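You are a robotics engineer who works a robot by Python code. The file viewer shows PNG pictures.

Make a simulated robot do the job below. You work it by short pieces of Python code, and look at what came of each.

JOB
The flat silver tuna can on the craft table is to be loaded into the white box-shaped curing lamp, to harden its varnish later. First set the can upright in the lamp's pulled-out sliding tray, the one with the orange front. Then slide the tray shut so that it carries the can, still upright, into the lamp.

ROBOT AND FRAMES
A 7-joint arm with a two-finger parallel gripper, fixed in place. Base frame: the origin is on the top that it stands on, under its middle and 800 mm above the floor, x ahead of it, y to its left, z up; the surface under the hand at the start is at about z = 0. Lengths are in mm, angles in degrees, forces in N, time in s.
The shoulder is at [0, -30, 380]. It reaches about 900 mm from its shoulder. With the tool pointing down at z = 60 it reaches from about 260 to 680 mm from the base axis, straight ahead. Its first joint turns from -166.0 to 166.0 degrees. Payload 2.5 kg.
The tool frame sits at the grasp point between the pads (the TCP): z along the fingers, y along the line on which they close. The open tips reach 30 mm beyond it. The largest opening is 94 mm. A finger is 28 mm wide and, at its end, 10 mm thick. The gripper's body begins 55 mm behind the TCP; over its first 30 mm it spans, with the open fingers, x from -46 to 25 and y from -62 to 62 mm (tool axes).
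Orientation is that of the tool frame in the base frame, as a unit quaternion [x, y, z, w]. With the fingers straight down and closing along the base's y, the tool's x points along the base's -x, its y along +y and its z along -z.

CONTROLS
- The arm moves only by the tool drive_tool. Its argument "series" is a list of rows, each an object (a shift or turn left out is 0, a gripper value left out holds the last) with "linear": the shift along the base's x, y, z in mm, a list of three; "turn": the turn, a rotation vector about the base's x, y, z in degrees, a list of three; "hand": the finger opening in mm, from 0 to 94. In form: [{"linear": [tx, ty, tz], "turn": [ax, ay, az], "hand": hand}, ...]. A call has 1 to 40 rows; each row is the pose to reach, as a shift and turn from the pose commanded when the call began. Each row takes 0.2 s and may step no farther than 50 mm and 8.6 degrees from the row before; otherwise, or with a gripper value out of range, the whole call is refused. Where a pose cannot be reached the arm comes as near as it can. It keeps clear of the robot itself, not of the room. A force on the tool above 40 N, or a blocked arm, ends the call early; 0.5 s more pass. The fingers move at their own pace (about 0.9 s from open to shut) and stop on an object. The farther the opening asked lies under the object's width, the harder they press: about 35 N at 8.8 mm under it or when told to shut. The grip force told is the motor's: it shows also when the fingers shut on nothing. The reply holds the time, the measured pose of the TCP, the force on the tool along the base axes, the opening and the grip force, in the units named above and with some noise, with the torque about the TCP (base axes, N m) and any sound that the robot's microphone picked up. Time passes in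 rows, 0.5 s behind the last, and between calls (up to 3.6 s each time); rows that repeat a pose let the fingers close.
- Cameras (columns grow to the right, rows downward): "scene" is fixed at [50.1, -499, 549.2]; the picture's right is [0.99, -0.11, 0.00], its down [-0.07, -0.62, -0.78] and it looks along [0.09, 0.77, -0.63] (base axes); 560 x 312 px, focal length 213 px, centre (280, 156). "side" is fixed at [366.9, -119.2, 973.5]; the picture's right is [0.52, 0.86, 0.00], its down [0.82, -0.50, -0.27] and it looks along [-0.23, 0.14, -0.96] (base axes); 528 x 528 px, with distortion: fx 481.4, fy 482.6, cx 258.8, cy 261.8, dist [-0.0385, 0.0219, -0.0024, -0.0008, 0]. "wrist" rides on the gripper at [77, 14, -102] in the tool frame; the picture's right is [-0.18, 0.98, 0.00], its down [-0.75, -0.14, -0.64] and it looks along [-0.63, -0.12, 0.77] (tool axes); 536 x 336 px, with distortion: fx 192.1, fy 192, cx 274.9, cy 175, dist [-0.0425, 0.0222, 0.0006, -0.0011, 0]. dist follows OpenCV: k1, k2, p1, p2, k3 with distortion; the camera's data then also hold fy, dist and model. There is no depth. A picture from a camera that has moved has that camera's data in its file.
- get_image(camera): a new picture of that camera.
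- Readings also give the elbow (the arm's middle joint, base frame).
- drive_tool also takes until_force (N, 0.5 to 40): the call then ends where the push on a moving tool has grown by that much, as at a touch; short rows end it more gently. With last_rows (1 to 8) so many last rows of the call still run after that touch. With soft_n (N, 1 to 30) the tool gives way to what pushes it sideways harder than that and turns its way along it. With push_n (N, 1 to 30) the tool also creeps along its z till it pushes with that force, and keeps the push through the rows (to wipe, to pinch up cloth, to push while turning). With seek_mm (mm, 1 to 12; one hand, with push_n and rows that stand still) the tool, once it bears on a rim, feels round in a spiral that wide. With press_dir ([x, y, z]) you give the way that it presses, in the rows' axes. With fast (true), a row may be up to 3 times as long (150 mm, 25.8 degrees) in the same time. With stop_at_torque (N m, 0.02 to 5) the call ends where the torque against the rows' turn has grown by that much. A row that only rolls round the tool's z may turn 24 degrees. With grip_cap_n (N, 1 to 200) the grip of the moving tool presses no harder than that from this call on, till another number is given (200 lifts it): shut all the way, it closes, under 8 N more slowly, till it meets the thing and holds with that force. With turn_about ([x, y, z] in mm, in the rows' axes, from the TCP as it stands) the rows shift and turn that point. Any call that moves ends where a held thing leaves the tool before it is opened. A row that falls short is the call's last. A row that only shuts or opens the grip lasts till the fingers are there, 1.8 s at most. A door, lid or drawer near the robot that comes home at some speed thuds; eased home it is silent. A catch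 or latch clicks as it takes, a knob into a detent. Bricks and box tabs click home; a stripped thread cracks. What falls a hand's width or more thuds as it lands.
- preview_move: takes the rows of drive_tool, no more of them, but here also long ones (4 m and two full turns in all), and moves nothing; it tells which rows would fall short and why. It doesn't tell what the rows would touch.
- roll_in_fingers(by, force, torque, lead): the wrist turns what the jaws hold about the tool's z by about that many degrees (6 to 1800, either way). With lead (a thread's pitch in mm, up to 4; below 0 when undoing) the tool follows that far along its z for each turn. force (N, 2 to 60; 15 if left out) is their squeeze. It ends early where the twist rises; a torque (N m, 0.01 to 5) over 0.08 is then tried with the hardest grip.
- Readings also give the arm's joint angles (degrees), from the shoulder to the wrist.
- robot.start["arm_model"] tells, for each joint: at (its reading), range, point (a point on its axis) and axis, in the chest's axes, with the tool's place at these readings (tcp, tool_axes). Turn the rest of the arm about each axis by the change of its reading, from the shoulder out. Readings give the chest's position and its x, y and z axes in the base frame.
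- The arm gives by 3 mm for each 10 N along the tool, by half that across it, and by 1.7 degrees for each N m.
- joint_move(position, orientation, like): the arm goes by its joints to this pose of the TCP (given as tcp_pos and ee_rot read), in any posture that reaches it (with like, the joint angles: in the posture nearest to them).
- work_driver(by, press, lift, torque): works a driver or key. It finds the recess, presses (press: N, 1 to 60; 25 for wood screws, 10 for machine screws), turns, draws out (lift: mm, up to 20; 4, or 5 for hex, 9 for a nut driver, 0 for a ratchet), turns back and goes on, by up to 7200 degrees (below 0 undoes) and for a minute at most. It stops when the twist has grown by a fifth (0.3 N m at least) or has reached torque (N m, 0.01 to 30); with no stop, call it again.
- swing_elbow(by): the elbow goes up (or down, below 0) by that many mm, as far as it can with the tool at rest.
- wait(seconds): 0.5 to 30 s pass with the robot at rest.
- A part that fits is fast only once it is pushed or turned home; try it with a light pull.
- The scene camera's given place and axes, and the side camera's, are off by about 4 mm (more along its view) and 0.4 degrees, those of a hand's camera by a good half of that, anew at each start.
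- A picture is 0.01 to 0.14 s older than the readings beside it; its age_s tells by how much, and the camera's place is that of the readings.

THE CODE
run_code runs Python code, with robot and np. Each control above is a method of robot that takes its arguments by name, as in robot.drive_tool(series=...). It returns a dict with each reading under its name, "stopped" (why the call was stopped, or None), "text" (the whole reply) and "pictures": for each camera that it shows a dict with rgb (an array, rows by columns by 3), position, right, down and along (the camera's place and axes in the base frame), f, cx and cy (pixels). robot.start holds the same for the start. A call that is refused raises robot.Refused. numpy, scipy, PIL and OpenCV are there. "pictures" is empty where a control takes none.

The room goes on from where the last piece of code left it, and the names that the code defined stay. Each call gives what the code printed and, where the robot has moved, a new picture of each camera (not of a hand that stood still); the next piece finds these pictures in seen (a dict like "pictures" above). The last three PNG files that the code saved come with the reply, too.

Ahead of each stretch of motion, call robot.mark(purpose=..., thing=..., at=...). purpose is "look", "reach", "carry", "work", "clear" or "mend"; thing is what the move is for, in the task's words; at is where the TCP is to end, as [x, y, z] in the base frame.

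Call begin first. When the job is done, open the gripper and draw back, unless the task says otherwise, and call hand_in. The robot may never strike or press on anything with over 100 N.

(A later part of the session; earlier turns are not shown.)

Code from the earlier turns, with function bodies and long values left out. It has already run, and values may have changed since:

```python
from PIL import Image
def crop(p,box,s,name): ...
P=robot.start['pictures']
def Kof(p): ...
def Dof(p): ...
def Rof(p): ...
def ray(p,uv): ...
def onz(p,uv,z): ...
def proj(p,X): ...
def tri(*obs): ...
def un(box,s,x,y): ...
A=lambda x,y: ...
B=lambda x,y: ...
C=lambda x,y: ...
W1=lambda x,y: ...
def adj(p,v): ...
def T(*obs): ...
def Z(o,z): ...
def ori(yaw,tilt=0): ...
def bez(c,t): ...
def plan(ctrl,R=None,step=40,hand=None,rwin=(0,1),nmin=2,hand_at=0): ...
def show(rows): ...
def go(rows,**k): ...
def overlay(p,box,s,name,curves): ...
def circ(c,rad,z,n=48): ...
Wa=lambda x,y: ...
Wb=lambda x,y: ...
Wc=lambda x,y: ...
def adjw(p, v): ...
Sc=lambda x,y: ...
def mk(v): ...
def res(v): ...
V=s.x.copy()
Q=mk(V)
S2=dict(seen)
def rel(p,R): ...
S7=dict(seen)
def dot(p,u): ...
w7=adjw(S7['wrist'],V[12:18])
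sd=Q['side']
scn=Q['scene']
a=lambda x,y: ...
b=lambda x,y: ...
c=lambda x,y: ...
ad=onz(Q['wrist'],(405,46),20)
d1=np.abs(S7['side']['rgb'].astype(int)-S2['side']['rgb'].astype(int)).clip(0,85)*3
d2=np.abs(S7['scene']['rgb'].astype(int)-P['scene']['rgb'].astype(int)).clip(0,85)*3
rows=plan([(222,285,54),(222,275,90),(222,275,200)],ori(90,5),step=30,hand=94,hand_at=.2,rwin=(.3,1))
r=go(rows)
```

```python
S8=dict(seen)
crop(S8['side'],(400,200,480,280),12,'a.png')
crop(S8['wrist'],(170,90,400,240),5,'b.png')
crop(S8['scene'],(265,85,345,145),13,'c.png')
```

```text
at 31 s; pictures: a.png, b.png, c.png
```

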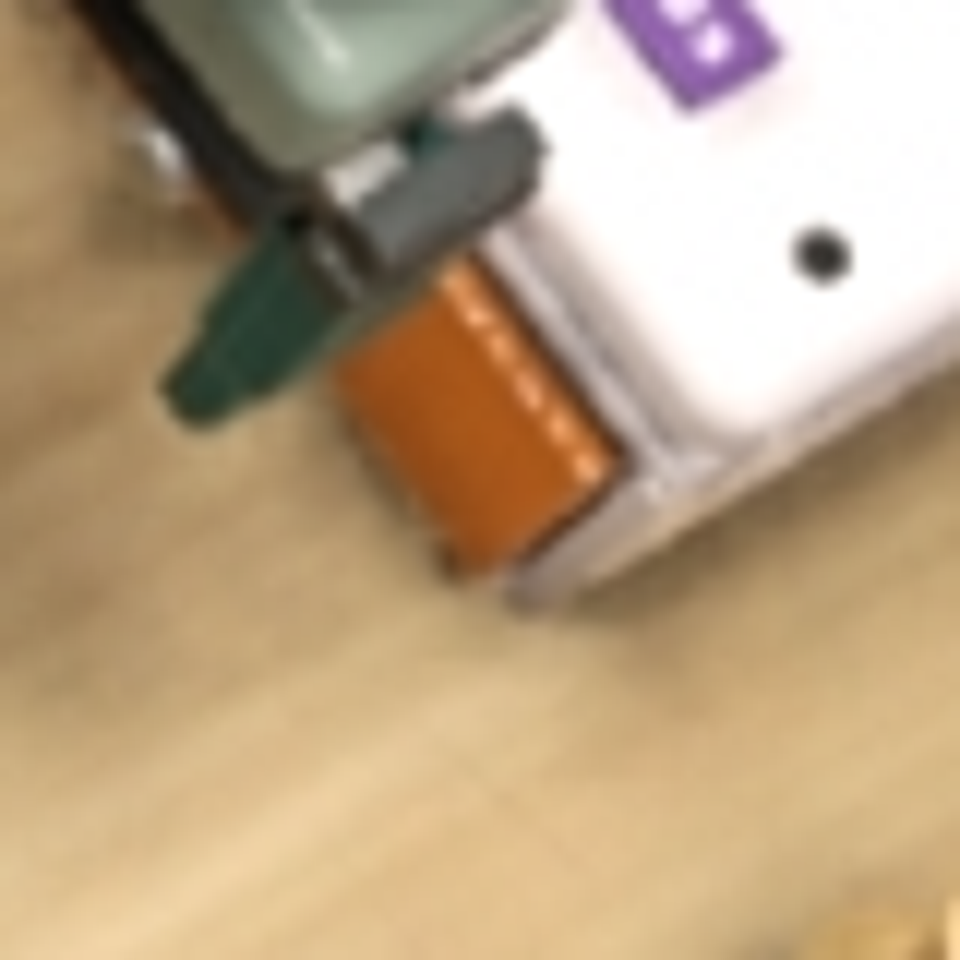

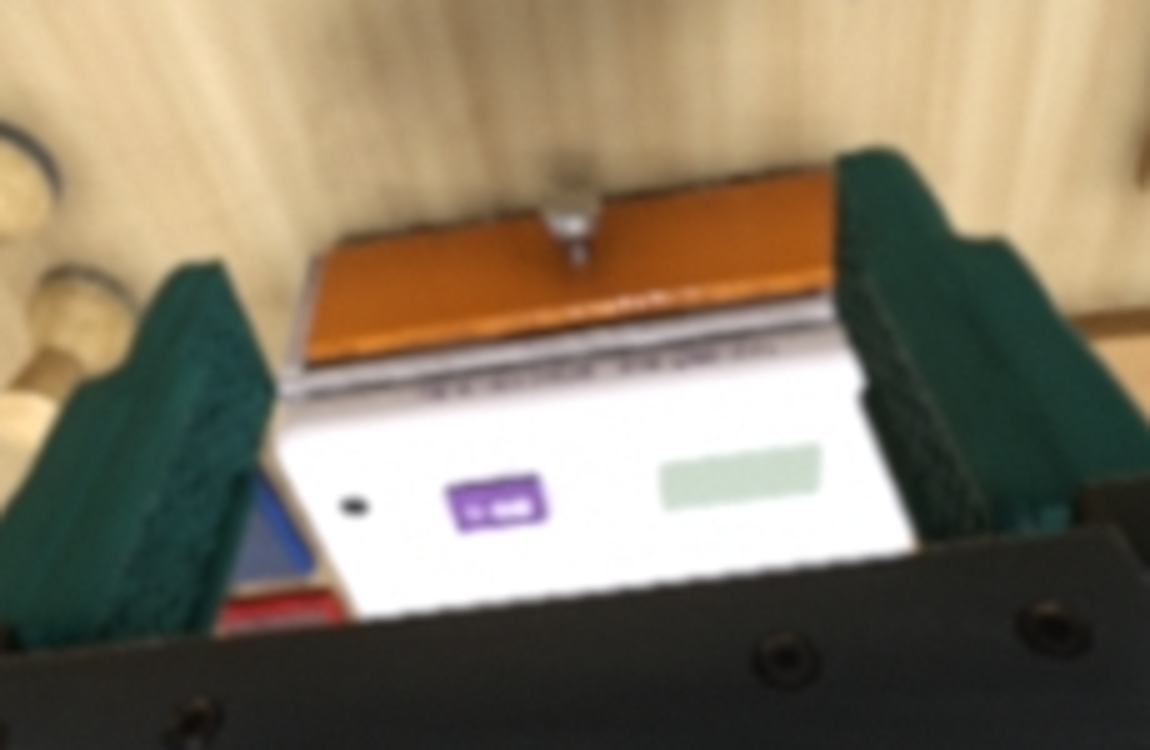

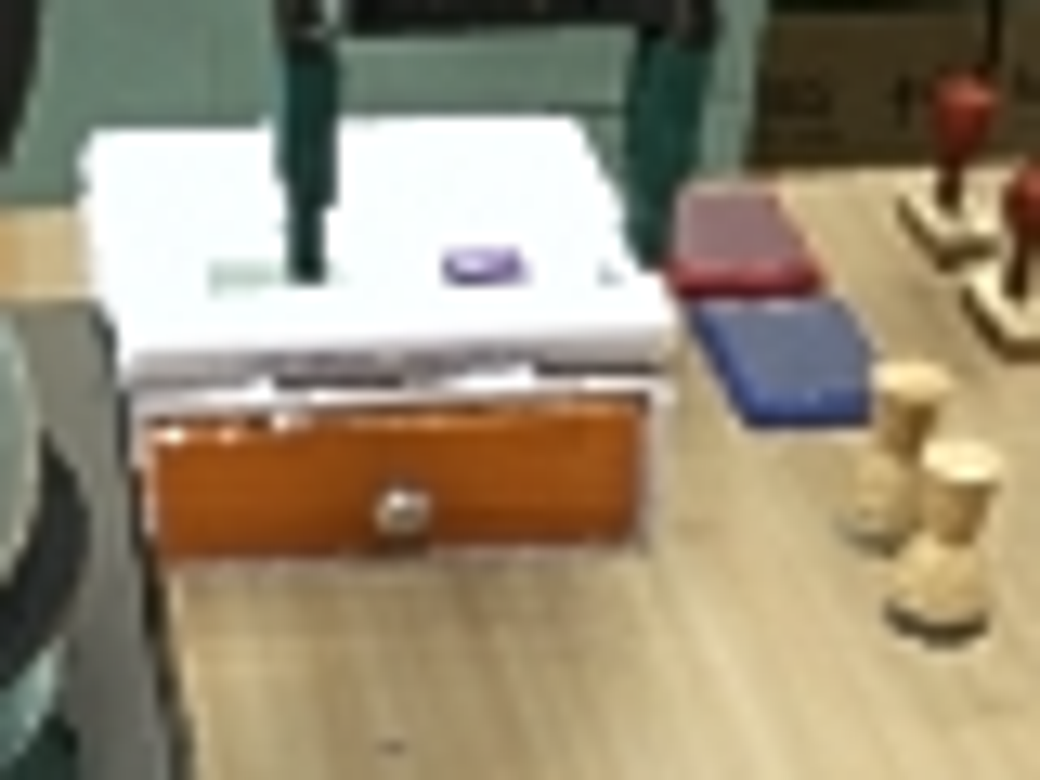

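Request:
hand_in()

```text
Handed in.
```

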